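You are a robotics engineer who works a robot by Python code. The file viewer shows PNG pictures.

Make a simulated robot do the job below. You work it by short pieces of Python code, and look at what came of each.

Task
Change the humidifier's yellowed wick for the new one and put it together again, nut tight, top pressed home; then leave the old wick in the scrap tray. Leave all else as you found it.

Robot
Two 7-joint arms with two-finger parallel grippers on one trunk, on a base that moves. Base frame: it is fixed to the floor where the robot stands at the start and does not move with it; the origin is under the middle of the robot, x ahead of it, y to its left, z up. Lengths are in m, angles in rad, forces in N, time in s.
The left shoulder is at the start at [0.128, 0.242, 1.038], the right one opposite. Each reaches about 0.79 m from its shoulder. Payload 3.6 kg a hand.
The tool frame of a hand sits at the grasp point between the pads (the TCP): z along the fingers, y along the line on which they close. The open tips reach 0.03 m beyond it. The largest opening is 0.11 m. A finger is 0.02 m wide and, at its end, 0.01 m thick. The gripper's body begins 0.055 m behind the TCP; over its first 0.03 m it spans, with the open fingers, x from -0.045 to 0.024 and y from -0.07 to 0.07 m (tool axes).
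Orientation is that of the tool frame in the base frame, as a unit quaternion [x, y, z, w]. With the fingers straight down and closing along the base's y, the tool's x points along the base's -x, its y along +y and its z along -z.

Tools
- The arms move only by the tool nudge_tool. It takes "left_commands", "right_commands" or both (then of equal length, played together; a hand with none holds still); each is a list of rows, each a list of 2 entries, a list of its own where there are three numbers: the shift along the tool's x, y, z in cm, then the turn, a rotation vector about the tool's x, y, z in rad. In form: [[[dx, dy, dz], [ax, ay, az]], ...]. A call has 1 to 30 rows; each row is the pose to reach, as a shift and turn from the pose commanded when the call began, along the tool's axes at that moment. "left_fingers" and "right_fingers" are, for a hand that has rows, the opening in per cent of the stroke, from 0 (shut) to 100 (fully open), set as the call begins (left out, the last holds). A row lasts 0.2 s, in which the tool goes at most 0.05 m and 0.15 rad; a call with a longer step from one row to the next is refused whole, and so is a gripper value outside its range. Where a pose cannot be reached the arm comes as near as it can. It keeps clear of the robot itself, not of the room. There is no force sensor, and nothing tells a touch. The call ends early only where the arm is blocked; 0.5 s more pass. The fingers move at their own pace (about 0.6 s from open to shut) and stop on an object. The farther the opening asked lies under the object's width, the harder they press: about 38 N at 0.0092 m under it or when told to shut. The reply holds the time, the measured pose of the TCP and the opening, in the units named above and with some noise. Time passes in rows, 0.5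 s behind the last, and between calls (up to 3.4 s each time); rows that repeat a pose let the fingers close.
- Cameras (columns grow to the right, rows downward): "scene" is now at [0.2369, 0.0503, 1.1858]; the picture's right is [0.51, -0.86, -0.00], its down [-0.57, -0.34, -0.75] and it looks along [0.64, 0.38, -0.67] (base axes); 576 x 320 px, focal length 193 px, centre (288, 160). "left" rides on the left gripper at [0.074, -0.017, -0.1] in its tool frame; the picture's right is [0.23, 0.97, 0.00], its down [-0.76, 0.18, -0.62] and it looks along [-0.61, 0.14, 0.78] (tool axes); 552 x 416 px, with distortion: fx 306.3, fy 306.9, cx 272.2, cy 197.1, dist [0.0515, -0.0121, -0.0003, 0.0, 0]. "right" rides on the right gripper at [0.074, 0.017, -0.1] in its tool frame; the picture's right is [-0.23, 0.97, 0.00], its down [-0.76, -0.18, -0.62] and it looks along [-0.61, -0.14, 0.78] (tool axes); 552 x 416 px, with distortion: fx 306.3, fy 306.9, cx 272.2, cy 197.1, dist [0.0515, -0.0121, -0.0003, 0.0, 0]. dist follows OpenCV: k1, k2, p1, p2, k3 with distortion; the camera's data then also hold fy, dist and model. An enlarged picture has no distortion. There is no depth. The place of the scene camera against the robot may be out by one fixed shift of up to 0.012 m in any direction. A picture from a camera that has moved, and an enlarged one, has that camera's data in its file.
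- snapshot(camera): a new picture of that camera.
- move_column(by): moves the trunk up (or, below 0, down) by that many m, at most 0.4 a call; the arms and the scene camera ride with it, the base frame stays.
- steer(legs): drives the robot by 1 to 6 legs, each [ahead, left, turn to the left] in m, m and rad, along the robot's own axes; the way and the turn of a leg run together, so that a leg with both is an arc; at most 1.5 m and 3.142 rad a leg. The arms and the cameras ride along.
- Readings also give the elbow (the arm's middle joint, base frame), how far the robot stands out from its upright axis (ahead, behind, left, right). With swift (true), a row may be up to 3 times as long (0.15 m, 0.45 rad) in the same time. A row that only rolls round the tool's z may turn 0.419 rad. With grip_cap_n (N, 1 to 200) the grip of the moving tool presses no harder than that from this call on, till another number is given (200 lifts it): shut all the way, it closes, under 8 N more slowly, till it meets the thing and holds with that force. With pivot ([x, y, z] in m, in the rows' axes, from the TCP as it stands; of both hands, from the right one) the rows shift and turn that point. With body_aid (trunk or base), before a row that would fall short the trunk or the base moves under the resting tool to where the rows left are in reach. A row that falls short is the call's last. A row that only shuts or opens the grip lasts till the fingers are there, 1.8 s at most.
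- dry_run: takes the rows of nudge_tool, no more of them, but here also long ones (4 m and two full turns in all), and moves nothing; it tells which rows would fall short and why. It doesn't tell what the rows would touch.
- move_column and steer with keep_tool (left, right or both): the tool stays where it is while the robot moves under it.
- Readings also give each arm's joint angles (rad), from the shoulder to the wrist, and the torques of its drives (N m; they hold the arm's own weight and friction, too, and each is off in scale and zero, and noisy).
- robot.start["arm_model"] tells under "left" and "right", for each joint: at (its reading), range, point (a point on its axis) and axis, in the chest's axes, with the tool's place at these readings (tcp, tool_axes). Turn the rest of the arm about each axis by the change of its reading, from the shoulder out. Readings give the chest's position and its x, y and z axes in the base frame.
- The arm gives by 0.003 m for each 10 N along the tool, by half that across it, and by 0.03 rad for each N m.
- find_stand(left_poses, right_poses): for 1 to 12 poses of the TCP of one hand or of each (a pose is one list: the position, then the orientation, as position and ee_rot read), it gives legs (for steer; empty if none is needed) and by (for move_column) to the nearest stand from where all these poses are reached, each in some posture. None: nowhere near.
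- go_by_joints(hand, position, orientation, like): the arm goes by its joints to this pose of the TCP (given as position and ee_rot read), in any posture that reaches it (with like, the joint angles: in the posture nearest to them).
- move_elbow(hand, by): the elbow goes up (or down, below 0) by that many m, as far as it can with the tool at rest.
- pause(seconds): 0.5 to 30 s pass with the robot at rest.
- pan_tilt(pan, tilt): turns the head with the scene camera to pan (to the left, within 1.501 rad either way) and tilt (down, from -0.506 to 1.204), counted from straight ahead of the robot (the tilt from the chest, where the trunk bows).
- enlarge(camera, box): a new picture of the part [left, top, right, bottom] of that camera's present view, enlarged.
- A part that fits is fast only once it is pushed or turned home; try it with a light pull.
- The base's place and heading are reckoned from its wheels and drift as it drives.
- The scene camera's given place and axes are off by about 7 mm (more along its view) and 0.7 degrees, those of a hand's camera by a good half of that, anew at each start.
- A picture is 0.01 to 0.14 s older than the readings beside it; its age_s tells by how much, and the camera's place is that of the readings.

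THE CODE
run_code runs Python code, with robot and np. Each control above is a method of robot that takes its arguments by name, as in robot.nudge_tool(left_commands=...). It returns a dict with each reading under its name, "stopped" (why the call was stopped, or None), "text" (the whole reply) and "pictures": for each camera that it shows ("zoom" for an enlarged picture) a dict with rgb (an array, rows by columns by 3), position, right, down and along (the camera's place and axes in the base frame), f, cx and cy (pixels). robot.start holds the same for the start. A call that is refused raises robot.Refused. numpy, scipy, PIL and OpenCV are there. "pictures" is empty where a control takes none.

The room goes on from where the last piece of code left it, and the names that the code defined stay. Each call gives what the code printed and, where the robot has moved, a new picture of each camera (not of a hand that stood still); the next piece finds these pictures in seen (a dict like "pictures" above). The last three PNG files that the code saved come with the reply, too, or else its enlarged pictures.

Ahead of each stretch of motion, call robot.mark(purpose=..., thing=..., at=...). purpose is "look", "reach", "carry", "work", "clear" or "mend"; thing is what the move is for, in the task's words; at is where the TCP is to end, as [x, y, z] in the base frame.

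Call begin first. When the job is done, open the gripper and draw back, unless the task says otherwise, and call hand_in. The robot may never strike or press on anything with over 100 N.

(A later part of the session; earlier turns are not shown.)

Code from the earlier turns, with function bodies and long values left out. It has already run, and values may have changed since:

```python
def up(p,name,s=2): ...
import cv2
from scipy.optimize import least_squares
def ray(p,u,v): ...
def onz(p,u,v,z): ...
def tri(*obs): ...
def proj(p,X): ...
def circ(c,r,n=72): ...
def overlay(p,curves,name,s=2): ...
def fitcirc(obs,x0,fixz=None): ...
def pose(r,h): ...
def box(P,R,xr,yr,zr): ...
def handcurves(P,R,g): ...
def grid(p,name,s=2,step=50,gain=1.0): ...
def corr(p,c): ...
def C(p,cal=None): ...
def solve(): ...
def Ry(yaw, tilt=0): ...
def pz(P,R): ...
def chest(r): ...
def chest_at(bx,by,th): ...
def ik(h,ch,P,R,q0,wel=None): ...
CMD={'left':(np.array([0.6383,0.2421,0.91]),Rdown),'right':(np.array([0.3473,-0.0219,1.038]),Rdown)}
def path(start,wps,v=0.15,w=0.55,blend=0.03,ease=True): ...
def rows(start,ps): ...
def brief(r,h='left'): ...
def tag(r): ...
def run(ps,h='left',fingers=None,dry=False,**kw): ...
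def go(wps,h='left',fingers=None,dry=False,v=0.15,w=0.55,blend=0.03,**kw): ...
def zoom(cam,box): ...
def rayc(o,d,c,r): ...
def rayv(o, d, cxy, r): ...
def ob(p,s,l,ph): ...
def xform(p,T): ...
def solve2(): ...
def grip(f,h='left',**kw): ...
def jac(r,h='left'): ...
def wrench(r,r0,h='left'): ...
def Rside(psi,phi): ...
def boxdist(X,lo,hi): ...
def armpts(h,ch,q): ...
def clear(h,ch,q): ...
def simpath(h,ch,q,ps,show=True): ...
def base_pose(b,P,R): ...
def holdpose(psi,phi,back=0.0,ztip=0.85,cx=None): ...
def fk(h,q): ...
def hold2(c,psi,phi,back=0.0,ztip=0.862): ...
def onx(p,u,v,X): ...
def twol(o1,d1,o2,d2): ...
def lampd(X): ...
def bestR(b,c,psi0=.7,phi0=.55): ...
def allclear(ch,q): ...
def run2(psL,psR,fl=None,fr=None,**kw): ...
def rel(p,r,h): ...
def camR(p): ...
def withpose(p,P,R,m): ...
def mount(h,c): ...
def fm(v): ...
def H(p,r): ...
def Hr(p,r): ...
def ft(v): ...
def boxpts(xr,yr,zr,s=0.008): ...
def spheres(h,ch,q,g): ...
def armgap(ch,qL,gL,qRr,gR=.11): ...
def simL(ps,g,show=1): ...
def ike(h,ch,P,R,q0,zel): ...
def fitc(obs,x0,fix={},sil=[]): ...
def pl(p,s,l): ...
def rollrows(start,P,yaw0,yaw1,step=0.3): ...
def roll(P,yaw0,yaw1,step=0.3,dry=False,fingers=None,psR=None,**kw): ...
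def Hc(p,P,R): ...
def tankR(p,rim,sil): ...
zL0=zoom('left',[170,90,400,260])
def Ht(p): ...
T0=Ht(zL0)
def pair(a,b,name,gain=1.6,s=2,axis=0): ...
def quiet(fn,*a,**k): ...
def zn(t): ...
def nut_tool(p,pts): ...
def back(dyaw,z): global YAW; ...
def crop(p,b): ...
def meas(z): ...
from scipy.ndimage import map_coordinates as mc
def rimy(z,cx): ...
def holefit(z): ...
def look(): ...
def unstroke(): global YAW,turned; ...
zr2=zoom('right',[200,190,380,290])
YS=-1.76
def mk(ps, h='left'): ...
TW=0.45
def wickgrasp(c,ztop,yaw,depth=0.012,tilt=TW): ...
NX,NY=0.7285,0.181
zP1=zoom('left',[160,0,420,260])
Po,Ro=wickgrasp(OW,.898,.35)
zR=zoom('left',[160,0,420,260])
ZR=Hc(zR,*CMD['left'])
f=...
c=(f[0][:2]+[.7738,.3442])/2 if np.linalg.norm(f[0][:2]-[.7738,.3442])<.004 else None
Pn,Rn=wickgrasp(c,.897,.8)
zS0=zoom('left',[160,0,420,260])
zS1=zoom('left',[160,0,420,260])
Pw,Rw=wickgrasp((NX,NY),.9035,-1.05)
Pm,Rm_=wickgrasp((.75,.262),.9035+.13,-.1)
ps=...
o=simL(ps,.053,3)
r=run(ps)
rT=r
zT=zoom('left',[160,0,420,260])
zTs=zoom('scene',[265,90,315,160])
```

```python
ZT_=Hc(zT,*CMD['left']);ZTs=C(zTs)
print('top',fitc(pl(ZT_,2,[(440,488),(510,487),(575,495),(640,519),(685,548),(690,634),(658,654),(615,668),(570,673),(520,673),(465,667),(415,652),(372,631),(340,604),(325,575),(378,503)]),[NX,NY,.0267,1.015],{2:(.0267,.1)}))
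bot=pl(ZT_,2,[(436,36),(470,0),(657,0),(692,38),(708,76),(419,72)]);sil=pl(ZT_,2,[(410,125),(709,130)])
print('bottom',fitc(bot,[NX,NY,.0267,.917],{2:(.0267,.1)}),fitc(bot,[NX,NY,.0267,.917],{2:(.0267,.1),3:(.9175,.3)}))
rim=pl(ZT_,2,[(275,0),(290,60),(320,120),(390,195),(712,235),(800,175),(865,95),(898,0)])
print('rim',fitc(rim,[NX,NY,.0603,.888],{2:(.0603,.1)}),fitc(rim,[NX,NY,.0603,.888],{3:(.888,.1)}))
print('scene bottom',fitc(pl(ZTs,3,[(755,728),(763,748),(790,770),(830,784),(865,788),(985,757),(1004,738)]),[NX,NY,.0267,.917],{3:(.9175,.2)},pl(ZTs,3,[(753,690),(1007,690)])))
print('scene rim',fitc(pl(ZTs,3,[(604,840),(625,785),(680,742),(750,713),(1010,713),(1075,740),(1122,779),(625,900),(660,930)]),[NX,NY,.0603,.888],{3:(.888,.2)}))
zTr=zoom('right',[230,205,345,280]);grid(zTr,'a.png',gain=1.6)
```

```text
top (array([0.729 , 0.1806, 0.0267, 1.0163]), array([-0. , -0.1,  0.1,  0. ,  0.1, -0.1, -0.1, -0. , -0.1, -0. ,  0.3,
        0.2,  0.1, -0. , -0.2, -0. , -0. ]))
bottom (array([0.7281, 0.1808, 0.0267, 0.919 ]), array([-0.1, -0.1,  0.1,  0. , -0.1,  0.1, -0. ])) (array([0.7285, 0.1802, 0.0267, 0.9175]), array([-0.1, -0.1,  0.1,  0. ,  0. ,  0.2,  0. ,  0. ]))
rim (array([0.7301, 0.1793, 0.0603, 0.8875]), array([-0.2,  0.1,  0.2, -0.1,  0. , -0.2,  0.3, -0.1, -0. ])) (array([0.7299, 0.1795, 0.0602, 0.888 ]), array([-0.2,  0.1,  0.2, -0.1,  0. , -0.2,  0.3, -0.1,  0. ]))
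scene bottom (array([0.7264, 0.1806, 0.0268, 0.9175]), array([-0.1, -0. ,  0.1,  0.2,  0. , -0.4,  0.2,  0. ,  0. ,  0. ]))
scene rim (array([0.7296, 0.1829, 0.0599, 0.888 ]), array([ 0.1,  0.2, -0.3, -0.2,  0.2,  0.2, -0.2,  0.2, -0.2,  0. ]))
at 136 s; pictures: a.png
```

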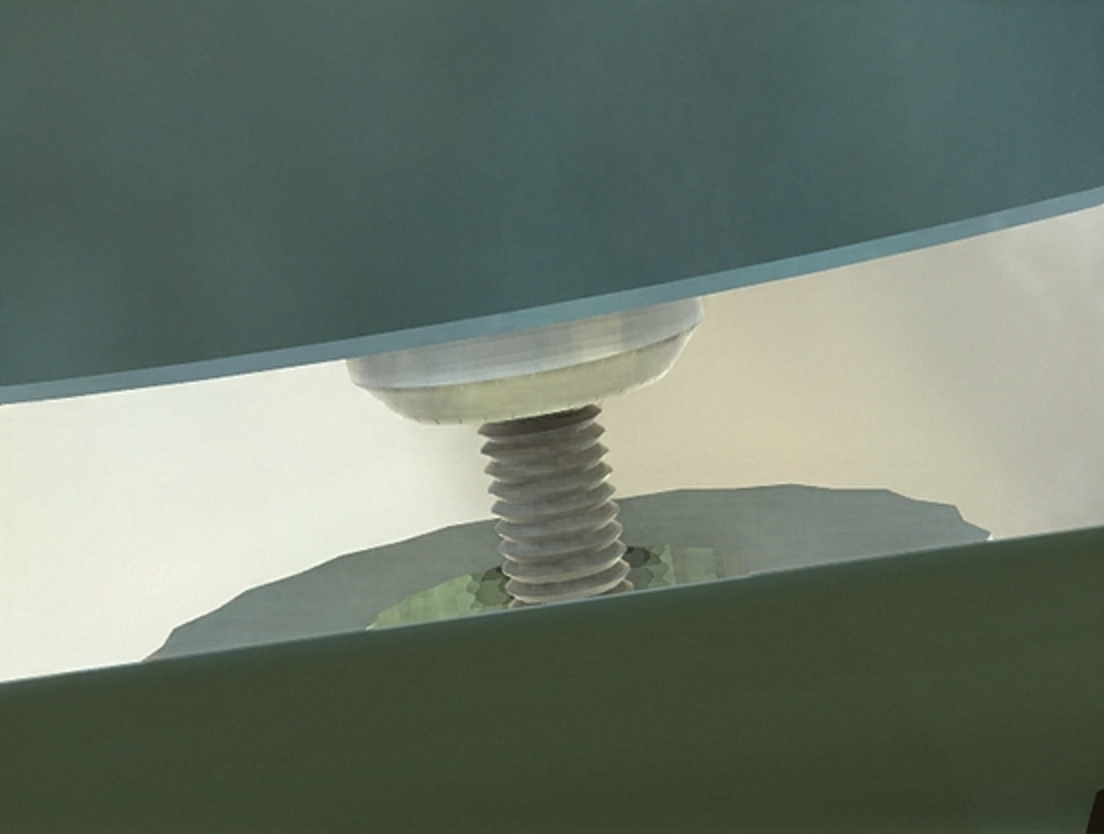

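```python
Pw2=Pw+[.0009,0,-.0012]
robot.mark(purpose='carry',thing='new wick',at=list(Pw2))
zr0=zoom('right',[0,0,552,416])
r=go([(Pw2+[0,0,.105],Rw),(Pw2+[0,0,.07],Rw)],v=.04,blend=.003)
zU0=zoom('left',[160,0,420,260]);a=zT['rgb'][230:350,170:340].astype(float).mean(2);b=zU0['rgb'][230:350,170:340].astype(float).mean(2)
print(cv2.phaseCorrelate(a,b));print(wrench(r,rT))
pair(zr0,zoom('right',[0,0,552,416]),'a.png',1.4,s=1,axis=1);pair(zT,zU0,'b.png',1.3,s=1,axis=1)
```

```text
t 137.7 stopped None P [0.7248 0.1877 0.9771] err mm [-0.9  0.3  1.5] rot err [0.001 0.    0.004] gap 0.0526
  q [2.04, 0.639, -1.492, 1.206, 2.344, -1.66, 0.009] tau [15.28, 0.28, 9.35, 0.98, 0.09, 0.42, 0.12] elbow [0.4297, 0.38, 1.086] chest [0.1574, -0.0294, 1.0454]
["left joints allow a turn about the tool's z of: [3.316, -3.316]"]
((0.048463510105364094, -0.0826393921508668), 0.7587406082370622)
[-4.7261  1.066  -0.9136 -0.3983 -0.8861  0.2459]
at 138 s; pictures: scene, left, a.png, b.png
```

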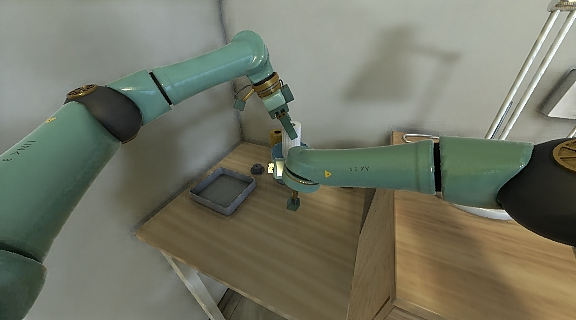

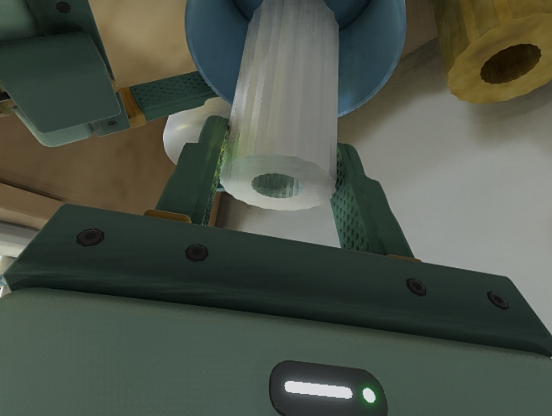

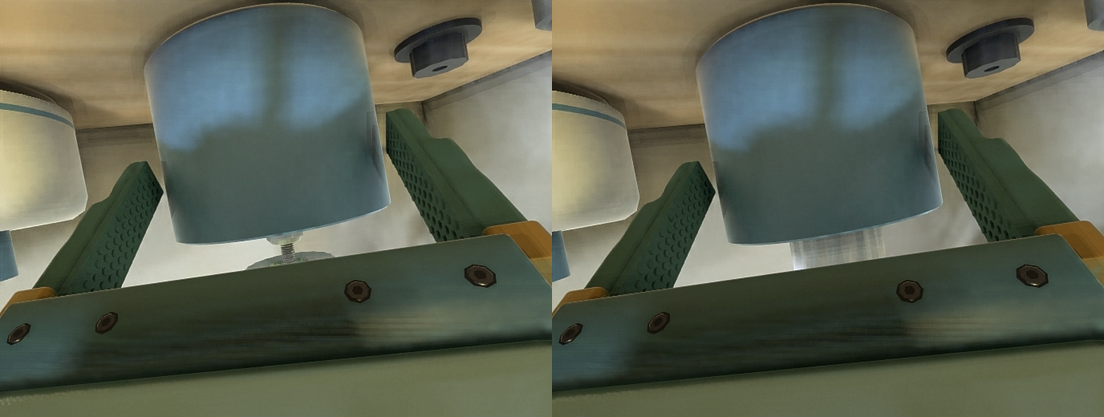

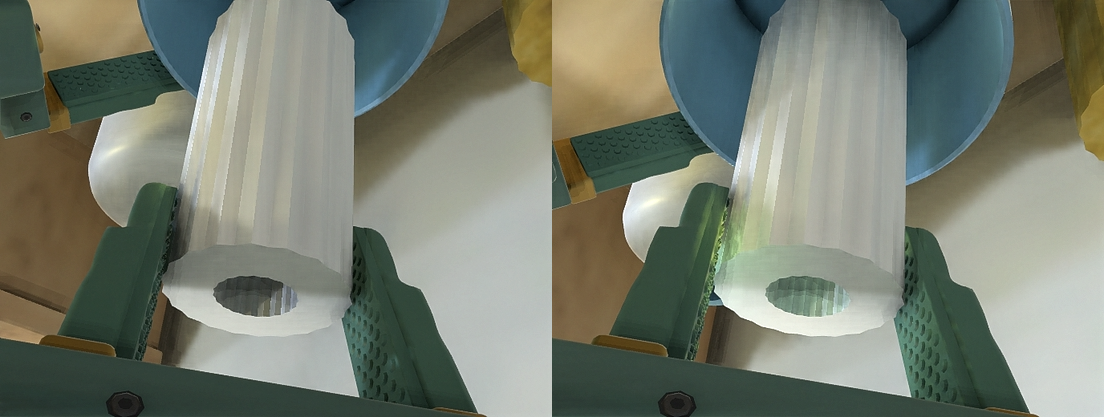

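```python
ps=path(CMD['left'],[(Pw2+[0,0,.01],Rw)],v=.07);ps+=path(ps[-1],[(Pw2,Rw)],v=.03)
r=run(ps)
zU1=zoom('left',[160,0,420,260]);pair(zP1,zU1,'a.png',1.3,s=1,axis=1);grid(zoom('left',[215,140,345,225]),'b.png',gain=1.3)
```

```text
t 140.4 stopped None P [0.7236 0.1891 0.9058] err mm [-2.1  1.7  0.2] rot err [-0.     0.001  0.001] gap 0.0526
  q [1.93, 0.675, -1.524, 1.279, 2.227, -1.494, -0.059] tau [14.97, 0.69, 9.63, 1.24, 0.05, 0.41, 0.14] elbow [0.4262, 0.3905, 1.0562] chest [0.1574, -0.0294, 1.0447]
["left joints allow a turn about the tool's z of: [3.142, -3.491]"]
at 140 s; pictures: scene, left, a.png, b.png
```

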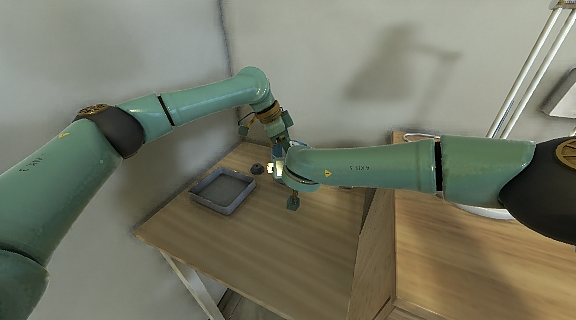

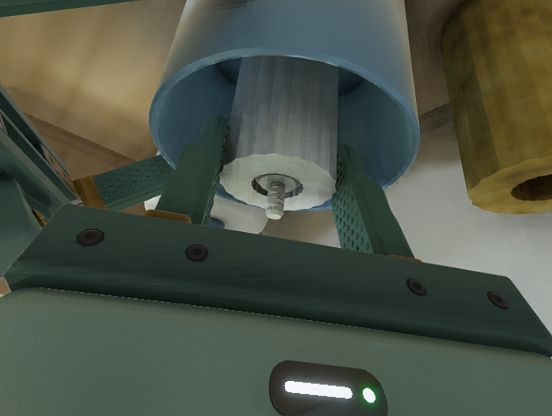

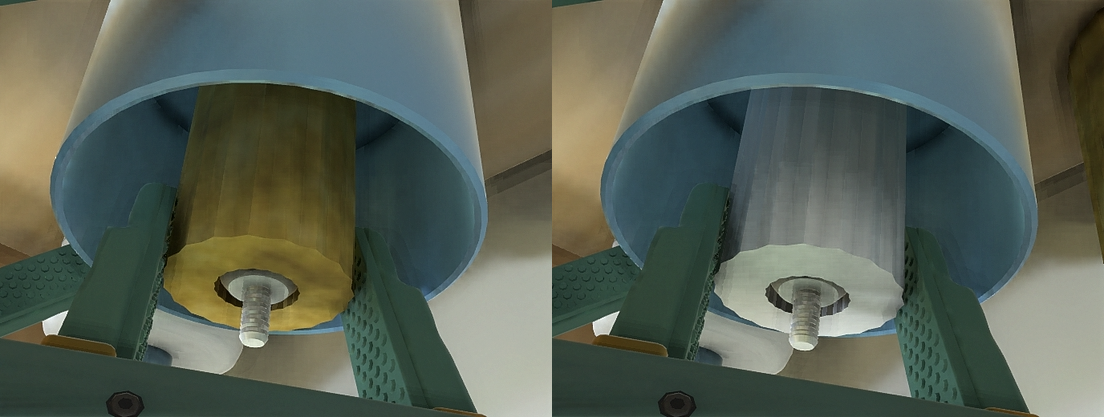

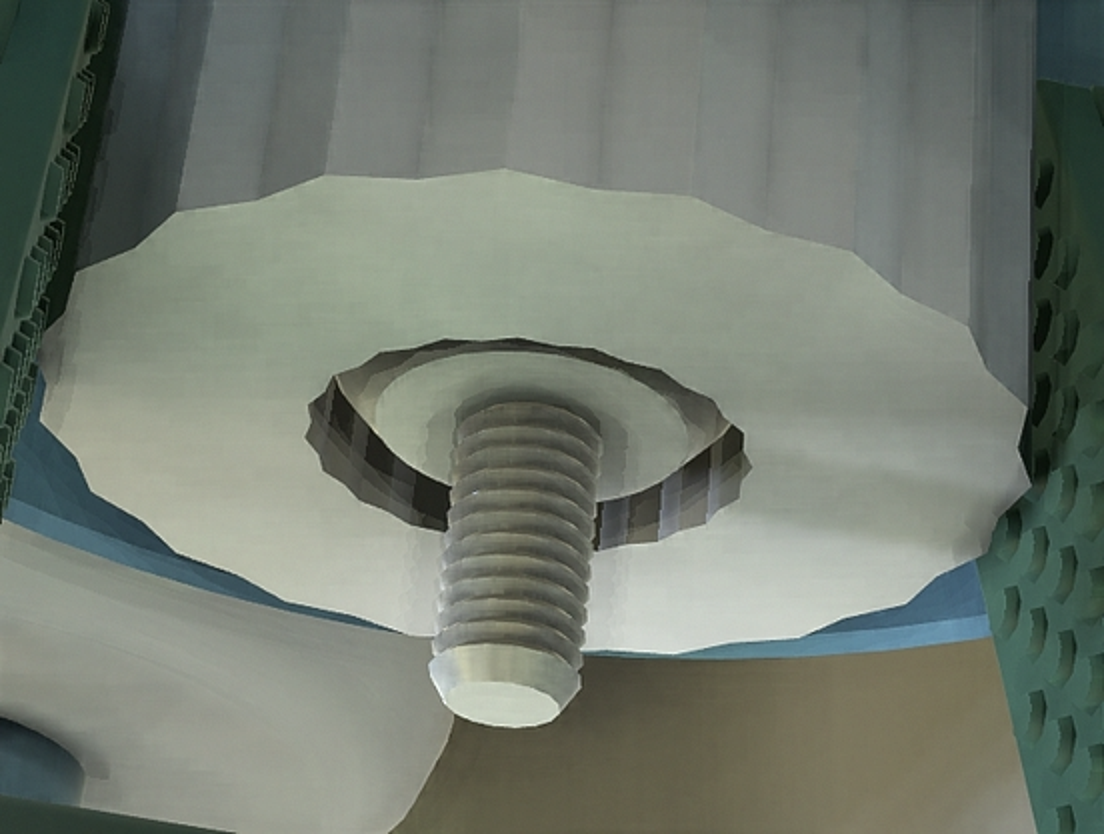

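```python
robot.mark(purpose='clear',thing='new wick',at=list(Pw2+[0,0,.05]))
r=quiet(grip,60)
zU2=zoom('left',[215,140,345,225]);grid(zU2,'a.png',gain=1.3)
NG=np.array([0.70,0.29,0.835])
ps=path(CMD['left'],[(Pw2+[0,0,.055],Rw),((.705,.255,.965),Ry(-1.5,.17)),(NG+[0,0,.085],Ry(YS)),(NG+[0,0,.012],Ry(YS))],v=.15,w=.6,blend=.025)
ps+=path(ps[-1],[(NG,Ry(YS))],v=.04)
o=simL(ps,.066,0);print(len(ps),max(a[2][1] for a in o),min(a[3][0] for a in o))
robot.mark(purpose='reach',thing='nut',at=list(NG))
r=run(ps);YAW=YS
zV,W=look();grid(zV,'b.png',gain=1.8)
grid(zoom('right',[230,205,345,280]),'c.png',gain=1.6)
```

```text
18 0.3890528646945369 0.019
t 144.8 stopped None P [0.6971 0.2909 0.8358] err mm [-2.9  0.9  0.8] rot err [0.    0.    0.004] gap 0.0666
  q [1.826, 0.67, -1.52, 1.152, 2.143, -1.913, -0.689] tau [15.29, 0.94, 8.77, 1.54, -0.11, -0.07, 0.1] elbow [0.4251, 0.392, 1.0279] chest [0.1565, -0.0298, 1.0457]
["left joints allow a turn about the tool's z of: [2.443, -4.014]"]
turns 4.50 yaw -1.76 hole 265.9 167.5 rim-hole 141.2 W [0.7001 0.291  0.835 ]
at 145 s; pictures: scene, left, a.png, b.png, c.png
```

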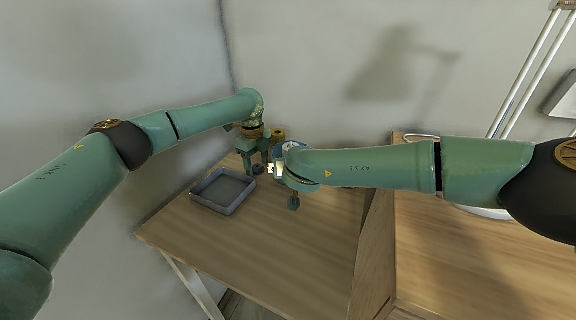

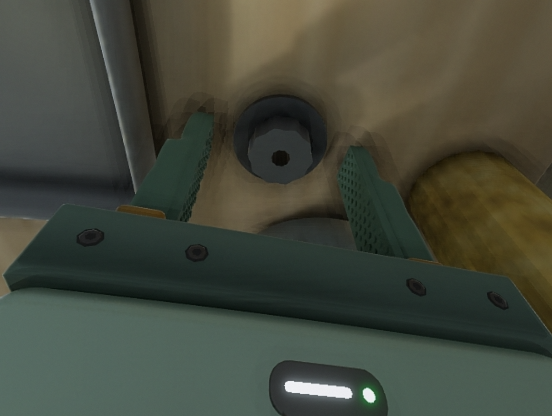

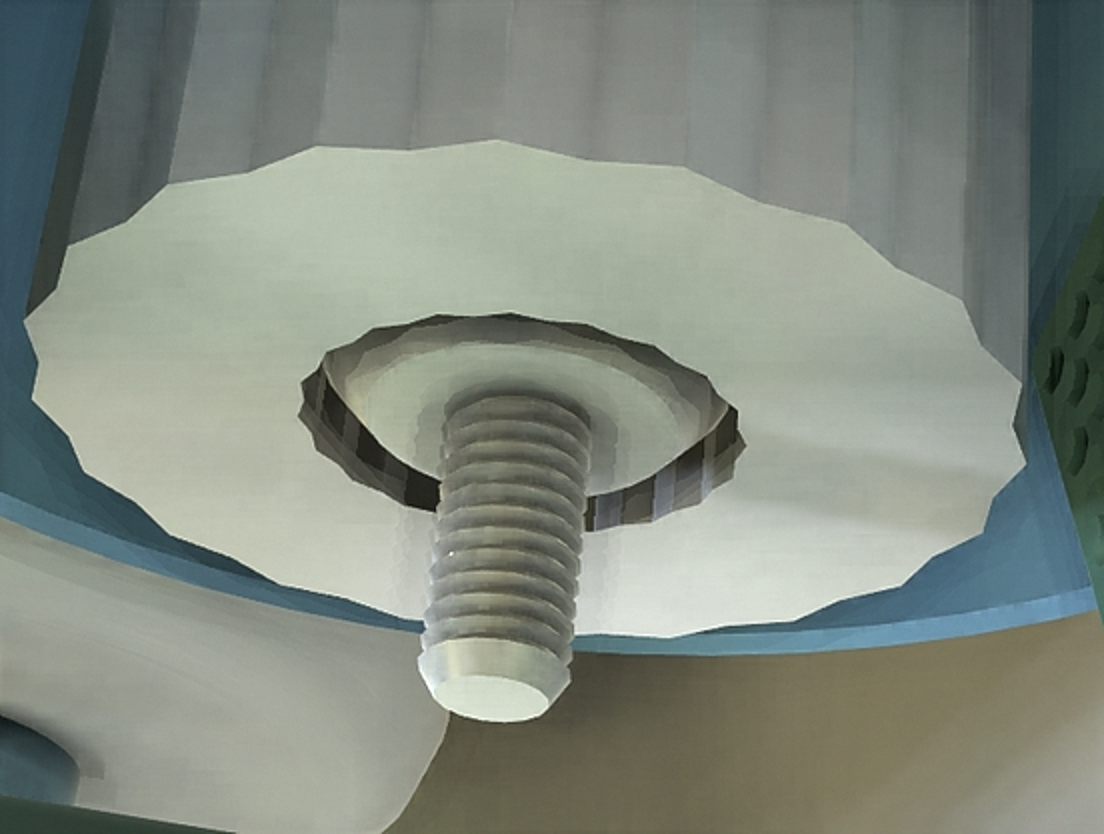

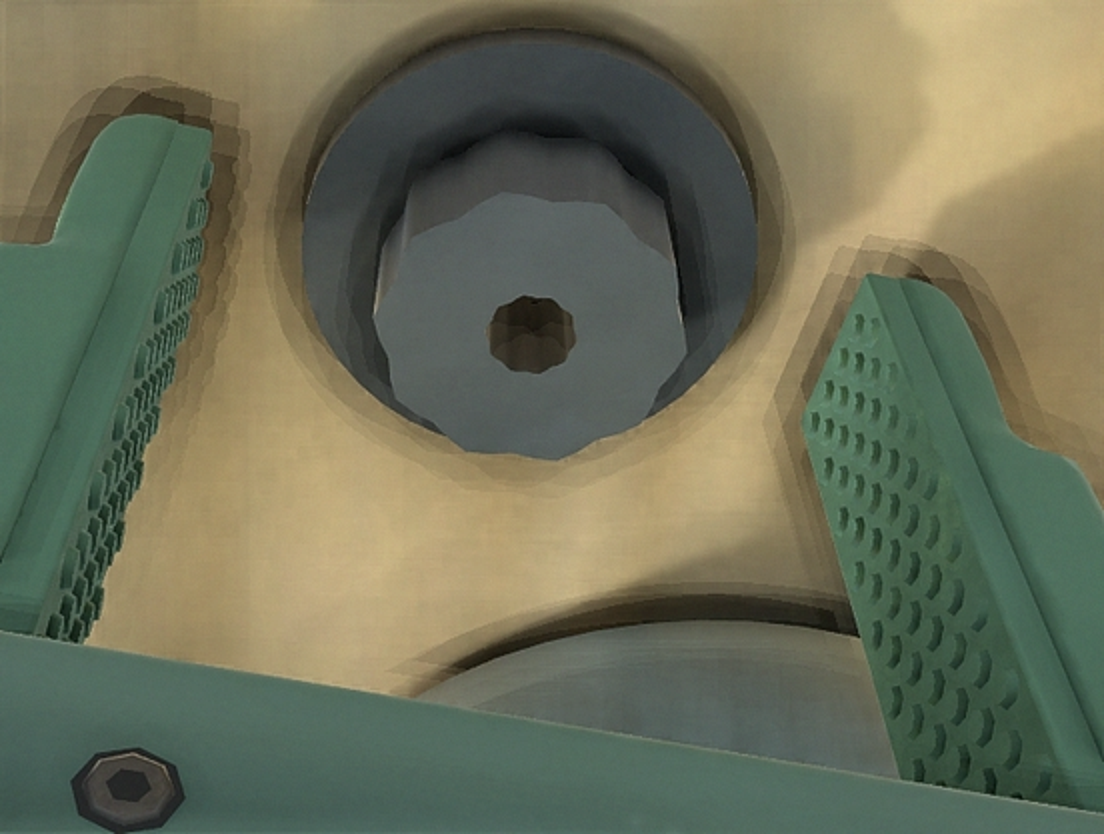

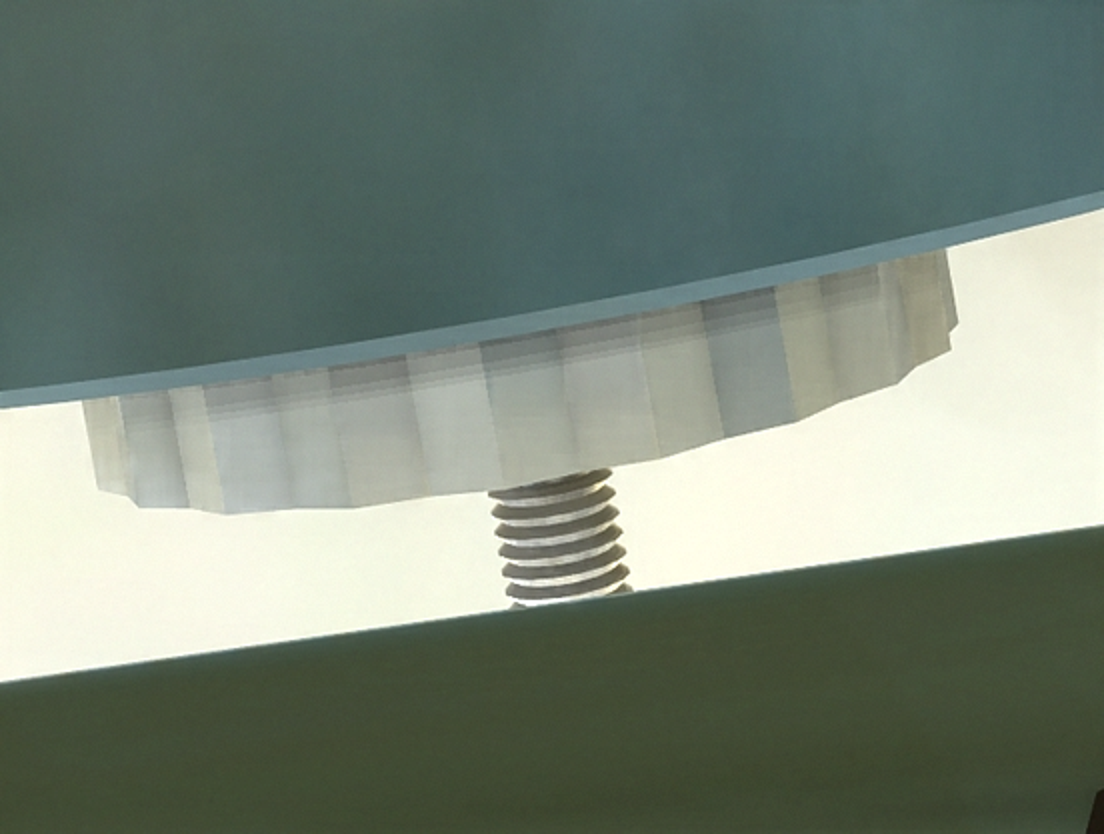

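```python
T=Ht(zV)
print(nut_tool(zV,[(505,191),(603,204),(672,263),(686,348),(645,421),(559,460),(465,452),(394,400),(375,318),(412,238)]))
print(fitc(pl(T,2,[(302,240),(340,128),(430,52),(535,29),(650,62),(730,140),(758,235),(730,340),(670,403),(400,415),(330,335)]),[0,0,.0236,.036],{2:(.0237,.05)}))
print(fitc(pl(T0,2,[(302,270),(335,145),(540,41),(720,147),(750,250),(680,400),(350,375)]),[0,0,.0236,.036],{2:(.0237,.05)}))
NG=np.array([0.6999,0.2906,0.8346])
r=run([(NG,Ry(YS))]*2,fingers=0,grip_cap_n=200)
zV2,W=look();grid(zV2,'b.png',gain=1.8)
```

```text
(array([ 0.001 , -0.0001,  0.0155,  0.0186]), np.float64(0.19467320832983126))
(array([ 0.0028, -0.0005,  0.0237,  0.0307]), array([-0.2, -0.1,  0.2,  0.4, -0. , -0.3, -0.2,  0.1,  0.2,  0.5, -0.4,
       -0. ]))
(array([ 0.0009, -0.0004,  0.0237,  0.0323]), array([-0.1, -0.1,  0.5, -0.3, -0.3,  0.4, -0.1, -0. ]))
t 145.8 stopped None P [0.6972 0.2913 0.8358] err mm [-2.7  0.7  1.2] rot err [-0.    -0.003  0.002] gap 0.0278
  q [1.826, 0.672, -1.518, 1.154, 2.14, -1.911, -0.691] tau [14.54, 0.54, 8.26, 1.31, -0.14, -0.27, 0.16] elbow [0.4249, 0.3911, 1.0284] chest [0.1564, -0.0299, 1.0457]
["left joints allow a turn about the tool's z of: [2.443, -4.014]"]
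turns 4.50 yaw -1.76 hole 264.3 171.0 rim-hole 104.2 W [0.6998 0.2908 0.8346]
at 146 s; pictures: scene, left, b.png
```

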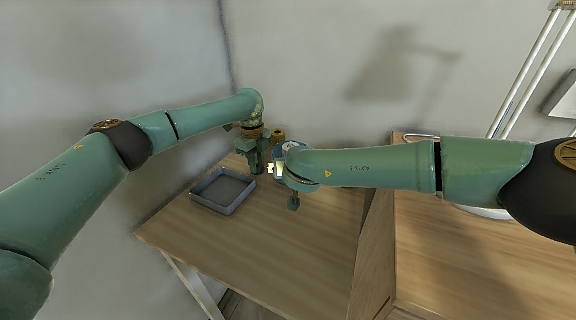

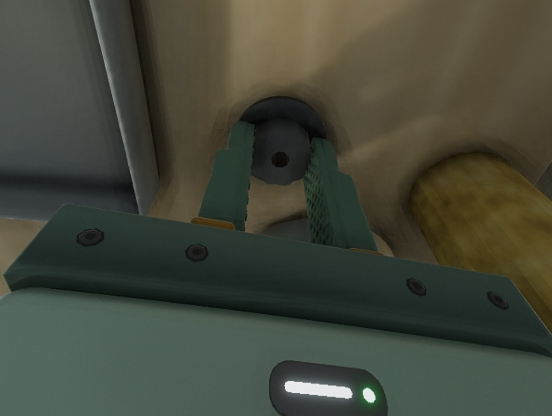

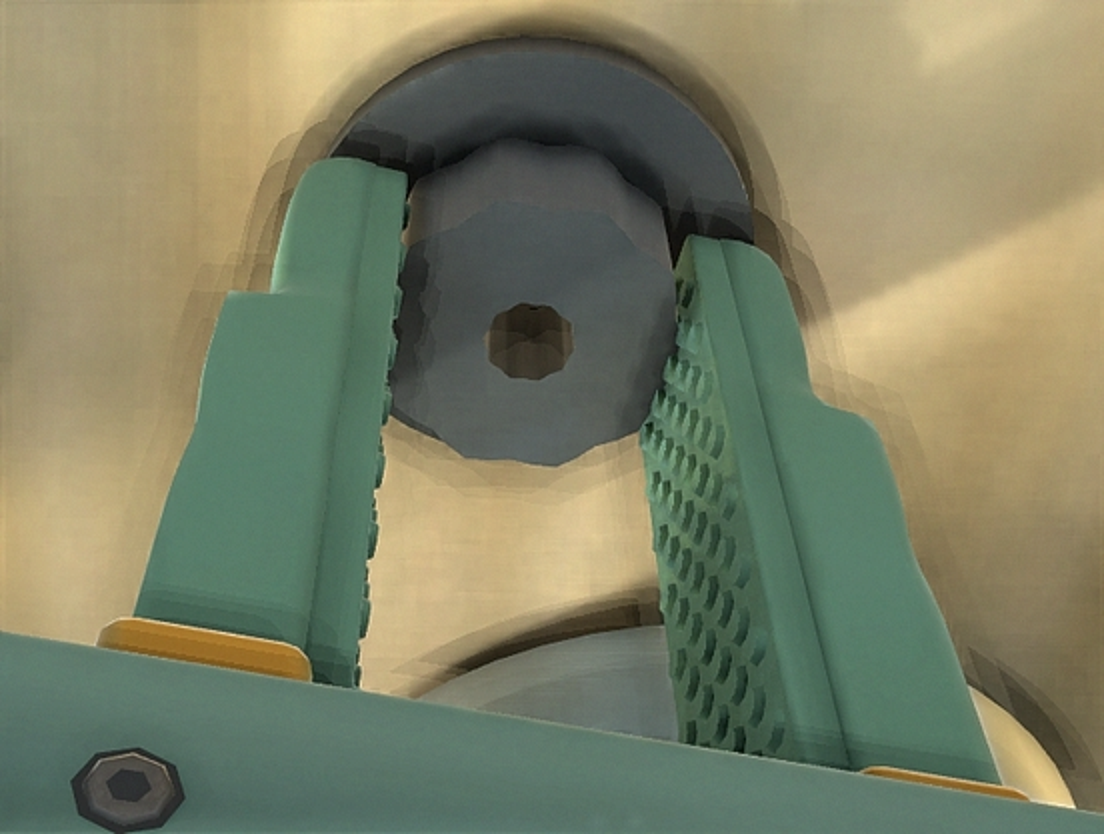

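```python
pre=np.array([.722,.212,.964])
ps=path(CMD['left'],[(NG+[0,0,.04],Ry(YS)),(NG+[0,0,.125],Ry(-.5)),((.71,.255,.966),Ry(.4)),(pre,Ry(1.255))],v=.15,w=1.35,blend=.02)
print(len(ps),max((ps[i][1].inv()*ps[i+1][1]).magnitude() for i in range(len(ps)-1)))
o=simL(ps,.03,0);print(max(a[2][1] for a in o),min(a[3][0] for a in o),o[-1][0])
robot.mark(purpose='carry',thing='nut',at=[NX,NY,.945])
r=run(ps,swift=True);YAW=1.255;rW=r
zW=zoom('left',[150,0,410,196]);grid(zW,'a.png',gain=1.4)
zWs=zoom('scene',[265,105,315,160]);grid(zWs,'b.png',s=3,gain=1.3)
```

```text
15 0.25961550939059247
0.387880893055915 0.034 [ 2.3296  0.329  -2.1992  0.9014  2.7627 -1.8155  2.2093]
t 149.4 stopped None P [0.7211 0.2129 0.9655] err mm [-0.9  0.9  1.5] rot err [-0.002 -0.004 -0.001] gap 0.0278
  q [2.25, 0.391, -1.957, 0.929, 2.613, -1.937, 2.332] tau [15.96, -0.35, 7.44, -0.99, 0.0, -0.13, 0.09] elbow [0.4483, 0.3137, 1.1381] chest [0.1565, -0.0298, 1.0457]
["left joints allow a turn about the tool's z of: [5.934, -0.873]"]
at 149 s; pictures: scene, left, a.png, b.png
```

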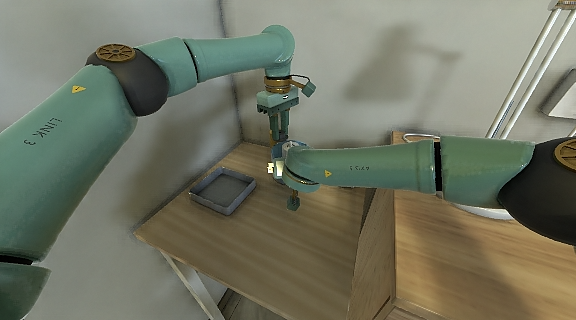

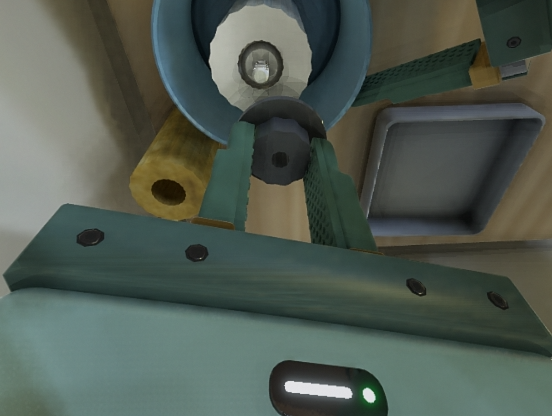

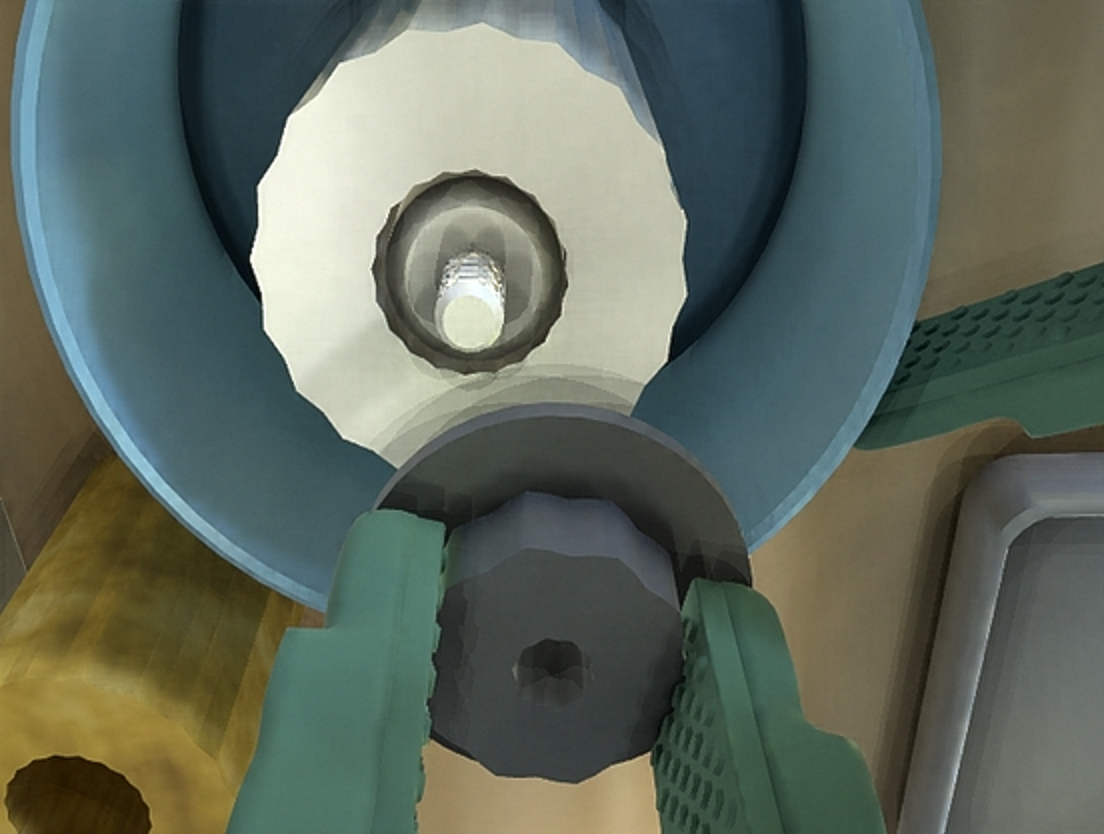

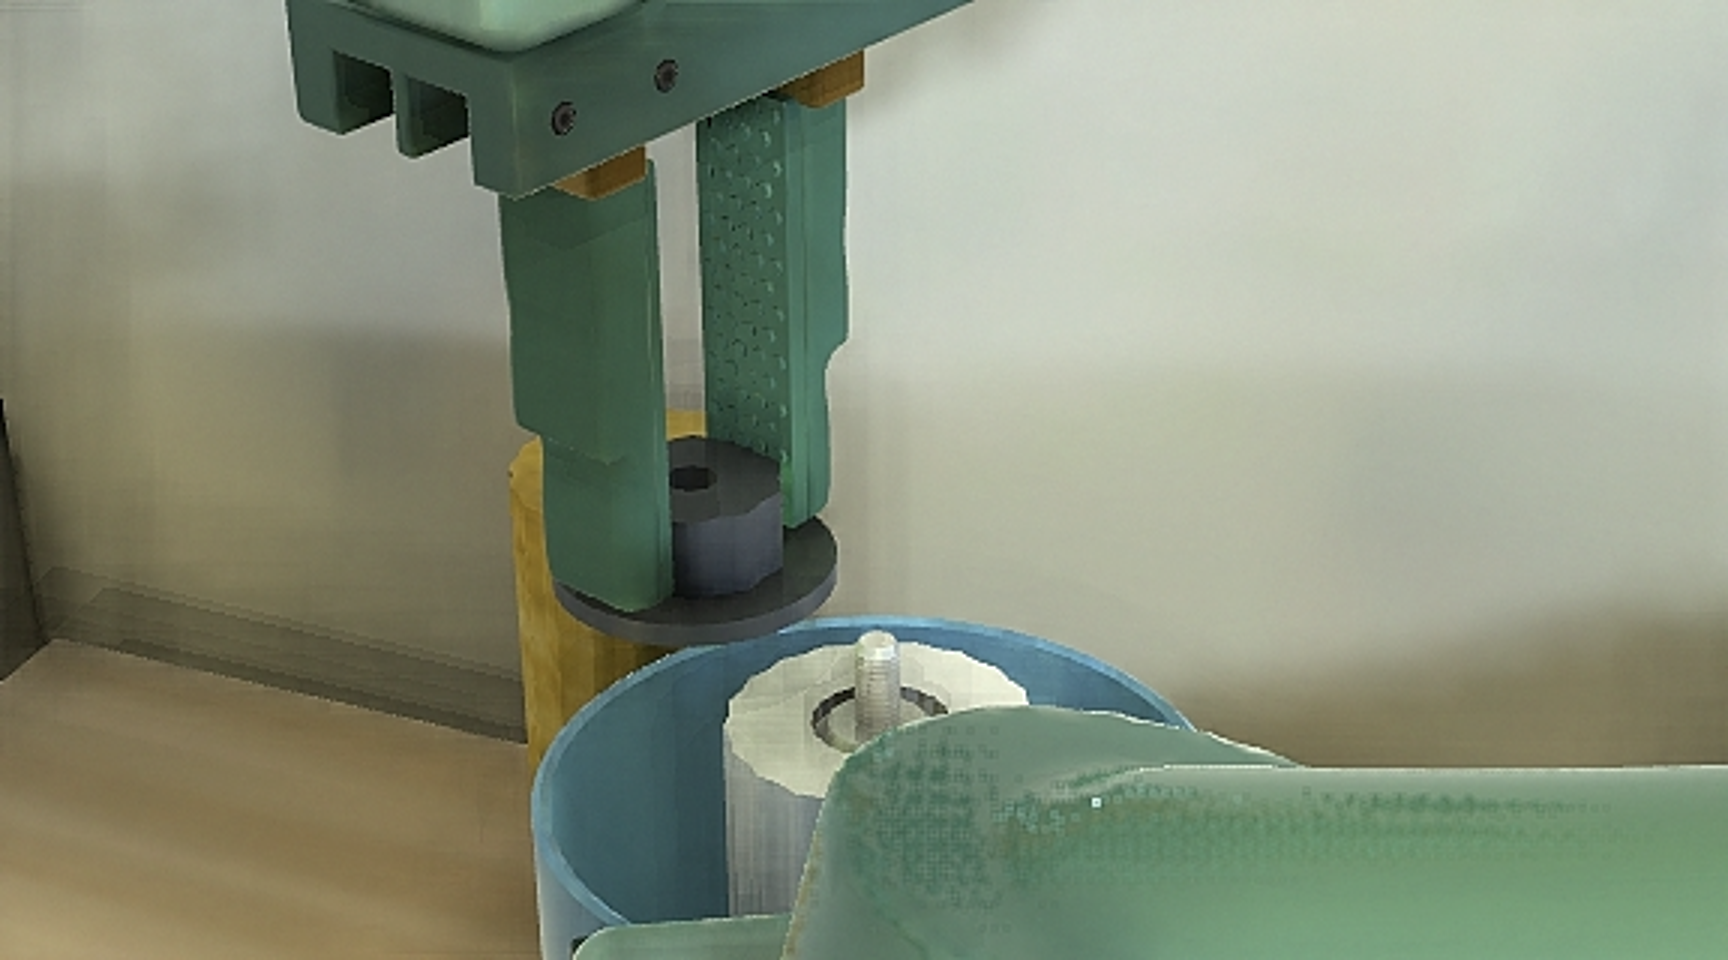

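```python
def rimfit(p,c0,z=.888,r=.0603,dbg=None):
    a=cv2.GaussianBlur(p['rgb'].astype(float),(0,0),.7);s=np.log((a[...,2]+3)/(a[...,0]+3));Hh,Ww=s.shape;c=np.array(c0[:2],float)
    for it in range(2):
        obs=[]
        for t in np.linspace(0,2*np.pi,120,endpoint=False):
            rr=r+np.linspace(-.004,.004,41);X=np.c_[c[0]+rr*np.cos(t),c[1]+rr*np.sin(t),np.full(41,z)];uv=proj(p,X)
            if uv.min()<1 or uv[:,0].max()>Ww-2 or uv[:,1].max()>Hh-2: continue
            pr=mc(s,[uv[:,1]-.5,uv[:,0]-.5],order=1);d=pr[2:]-pr[:-2];k=d.argmin()
            if pr[:5].mean()>.12 and pr[-5:].mean()<-.12 and 2<k<36: obs.append((p,*uv[k+1]))
        f=least_squares(lambda v:[rayc(*ray(*o),np.array([v[0],v[1],z]),v[2])*1000 for o in obs],[c[0],c[1],r],loss='soft_l1',f_scale=.2,x_scale=.01);c=f.x[:2]
    return np.round(f.x,4),len(obs),round(float(np.median(np.abs(f.fun))),2)
def full(cam='left'):
    return zoom(cam,[140,0,420,212])
ZW=Hc(zW,*CMD['left'])
B=onz(ZW,470/2,322/2,.919);print('bolt',B,'post',onz(ZW,472/2,268/2,.903))
print('wick',fitc(pl(ZW,2,[(483,21),(408,27),(341,63),(287,119),(257,187),(250,260),(263,331),(297,392),(345,439),(555,42),(616,85),(662,145),(686,214),(687,289),(668,360)]),[NX,NY,.0267,.903],{2:(.0267,.1)}))
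print('rim',rimfit(ZW,B),'ref',rimfit(Hc(zL0,(.7317,.1843,.9395),Ry(-4.40)),(.7317,.1843)))
print('tri',tri((ZW,470/2,322/2),(C(zWs),877/3,638/3)),'nut',tri((ZW,552/2,673/2),(C(zWs),691/3,478/3)))
```

```text
bolt [0.7288 0.1813 0.919 ] post [0.729  0.1799 0.903 ]
wick (array([0.7294, 0.1809, 0.0267, 0.903 ]), array([ 0.1,  0.2, -0.1, -0. , -0. , -0. ,  0.2,  0. , -0.1, -0. , -0.1,
        0. ,  0. , -0.1,  0.1, -0. ]))
rim (array([0.7291, 0.1819, 0.0597]), 37, 0.02) ref (array([0.7316, 0.1854, 0.0598]), 38, 0.06)
tri (array([0.7287, 0.182 , 0.9187]), [0.0006579850980138834, 0.0006579850980137756]) nut (array([0.722 , 0.2123, 0.9457]), [0.0006901443876548933, 0.0006901443876547239])
at 149 s; pictures: none, as the robot has not moved
```

```python
NX,NY=0.7289,0.181
r=go([((NX,NY,.9625),Ry(YAW)),((NX,NY,.959),Ry(YAW))],v=.05,blend=.002)
def axis():
    z=full();f=rimfit(Hc(z,*CMD['left']),CMD['left'][0]);c=f[0][:2]+CMD['left'][1].apply([.0011,0,0])[:2]
    print('axis',c,'off mm',np.round((c-CMD['left'][0][:2])*1000,1),f[0][2],f[1:]);return c,z
c,z=axis();grid(z,'a.png',gain=1.4)
grid(zoom('scene',[272,120,308,158]),'b.png',s=2,gain=1.3);grid(zoom('right',[230,205,345,280]),'c.png',gain=1.6)
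```

```text
t 150.9 stopped None P [0.7267 0.1832 0.9604] err mm [-2.2  2.2  1.4] rot err [ 0.001 -0.004 -0.002] gap 0.0278
  q [2.227, 0.311, -1.948, 0.871, 2.618, -1.934, 2.353] tau [17.02, 0.62, 6.66, -0.92, 0.08, -0.16, 0.14] elbow [0.4569, 0.2892, 1.1337] chest [0.1565, -0.0297, 1.0457]
["left joints allow a turn about the tool's z of: [5.934, -0.698]"]
axis [0.7293 0.1801] off mm [ 0.4 -0.9] 0.0598 (77, 0.08)
at 151 s; pictures: scene, left, a.png, b.png, c.png
```

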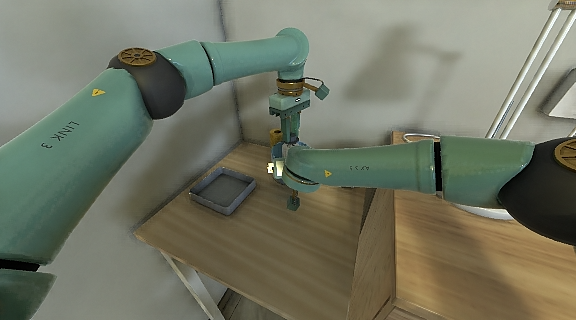

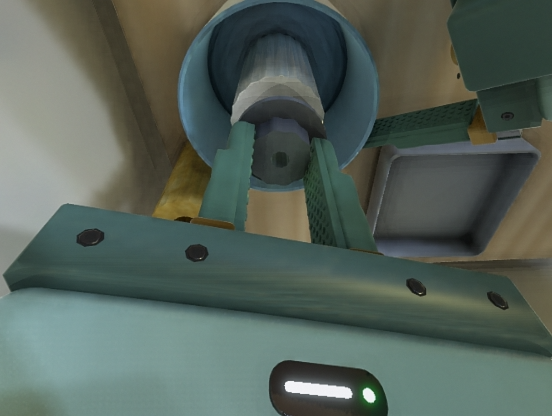

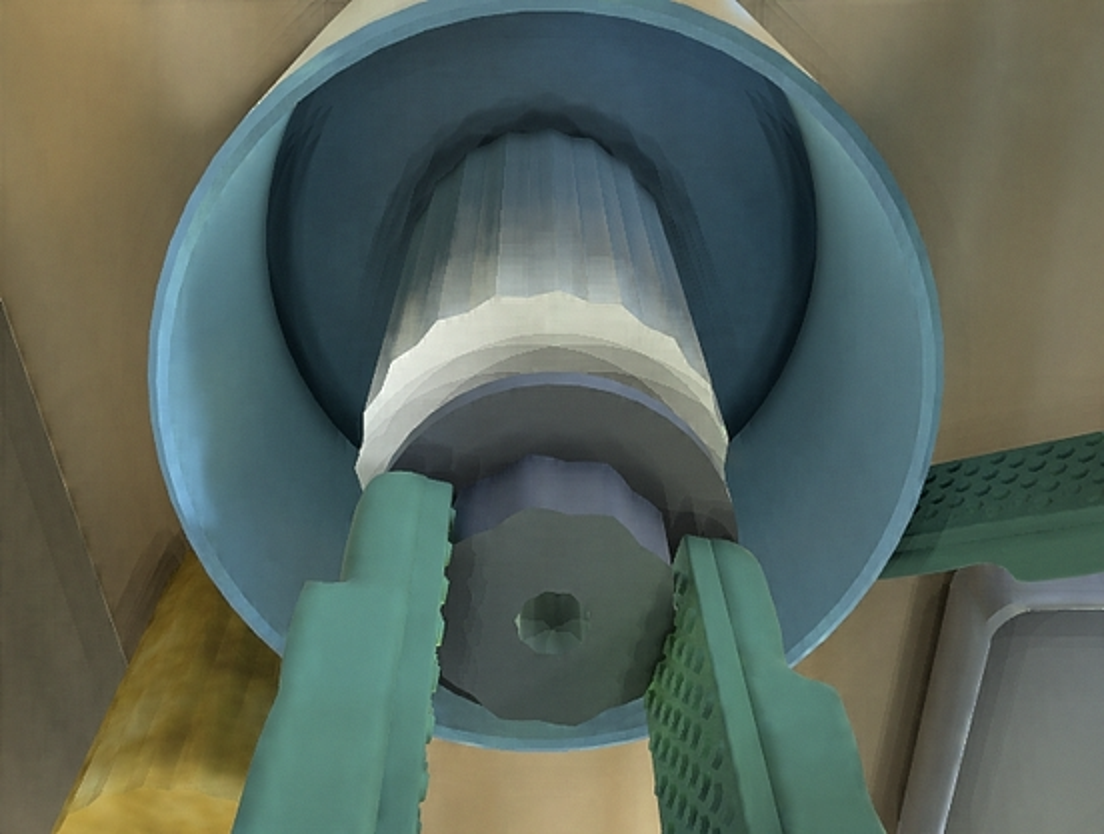

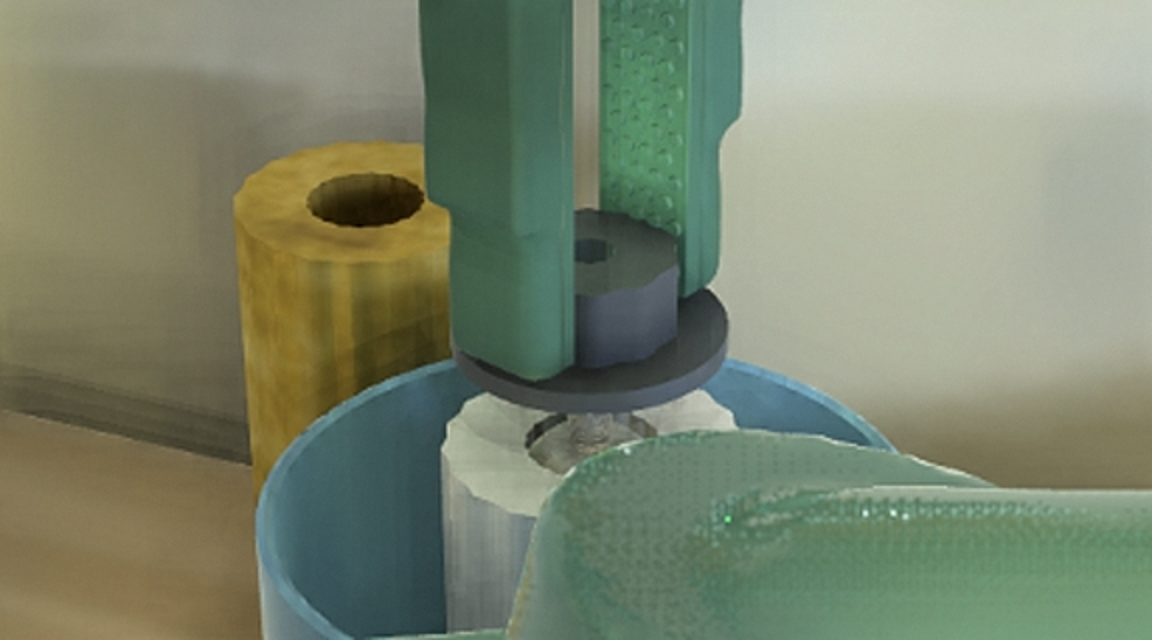

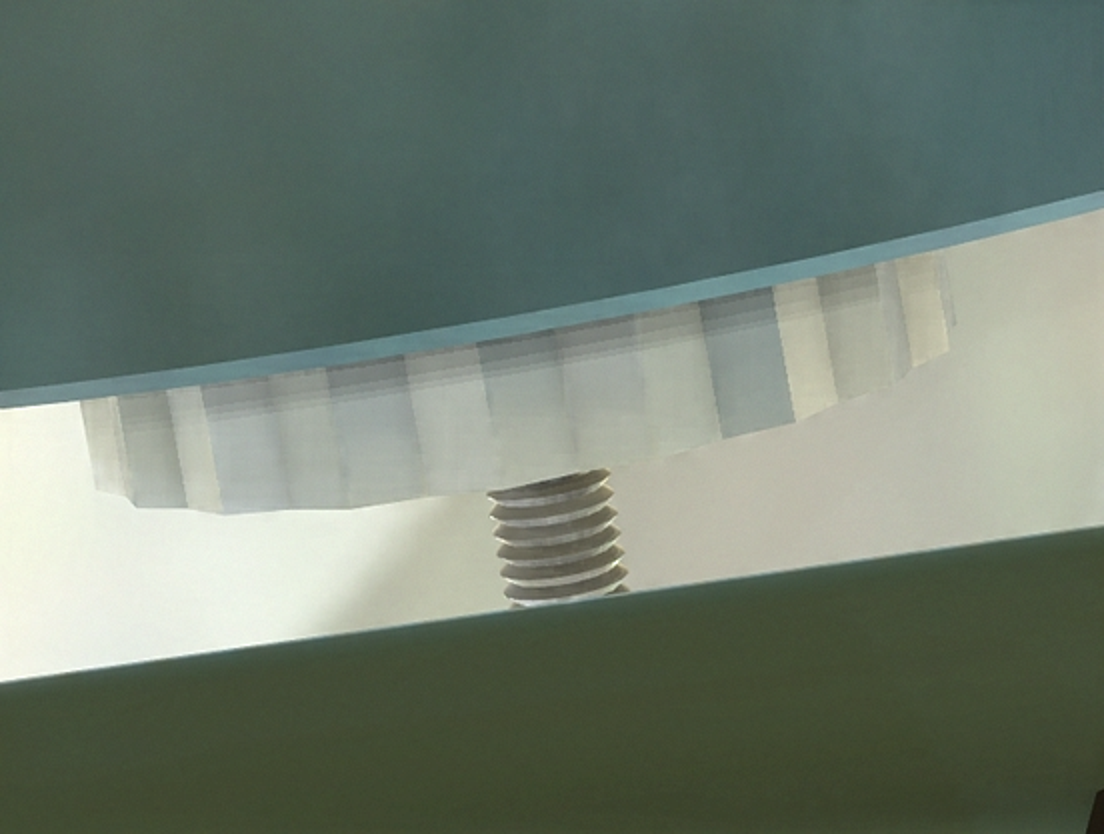

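```python
NX,NY=0.7292,0.1805
r0=r
r=go([((NX,NY,.9565),Ry(YAW)),((NX,NY,.9435),Ry(YAW))],v=.018,blend=.001);print(wrench(r,r0))
c,z=axis();zX,W=look();grid(zX,'a.png',gain=1.6)
zrX=zoom('right',[200,190,380,290]);pair(zr2,zrX,'b.png',1.8,s=1,axis=1)
```

```text
t 152.5 stopped None P [0.728  0.1819 0.9442] err mm [-1.2  1.4  0.7] rot err [ 0.001 -0.002 -0.004] gap 0.0277
  q [2.203, 0.319, -1.946, 0.892, 2.583, -1.895, 2.346] tau [15.89, 0.22, 7.08, -0.52, 0.07, 0.17, 0.11] elbow [0.4589, 0.2927, 1.125] chest [0.1567, -0.0297, 1.0456]
["left joints allow a turn about the tool's z of: [5.934, -0.698]"]
[-0.7015 -0.9433 -2.2805 -0.0638 -0.5839 -0.0422]
axis [0.729  0.1796] off mm [-0.2 -0.9] 0.0599 (78, 0.03)
turns 4.50 yaw 1.25 hole 265.0 171.8 rim-hole 110.1 W [0.7292 0.1805 0.9435]
at 153 s; pictures: scene, left, a.png, b.png
```

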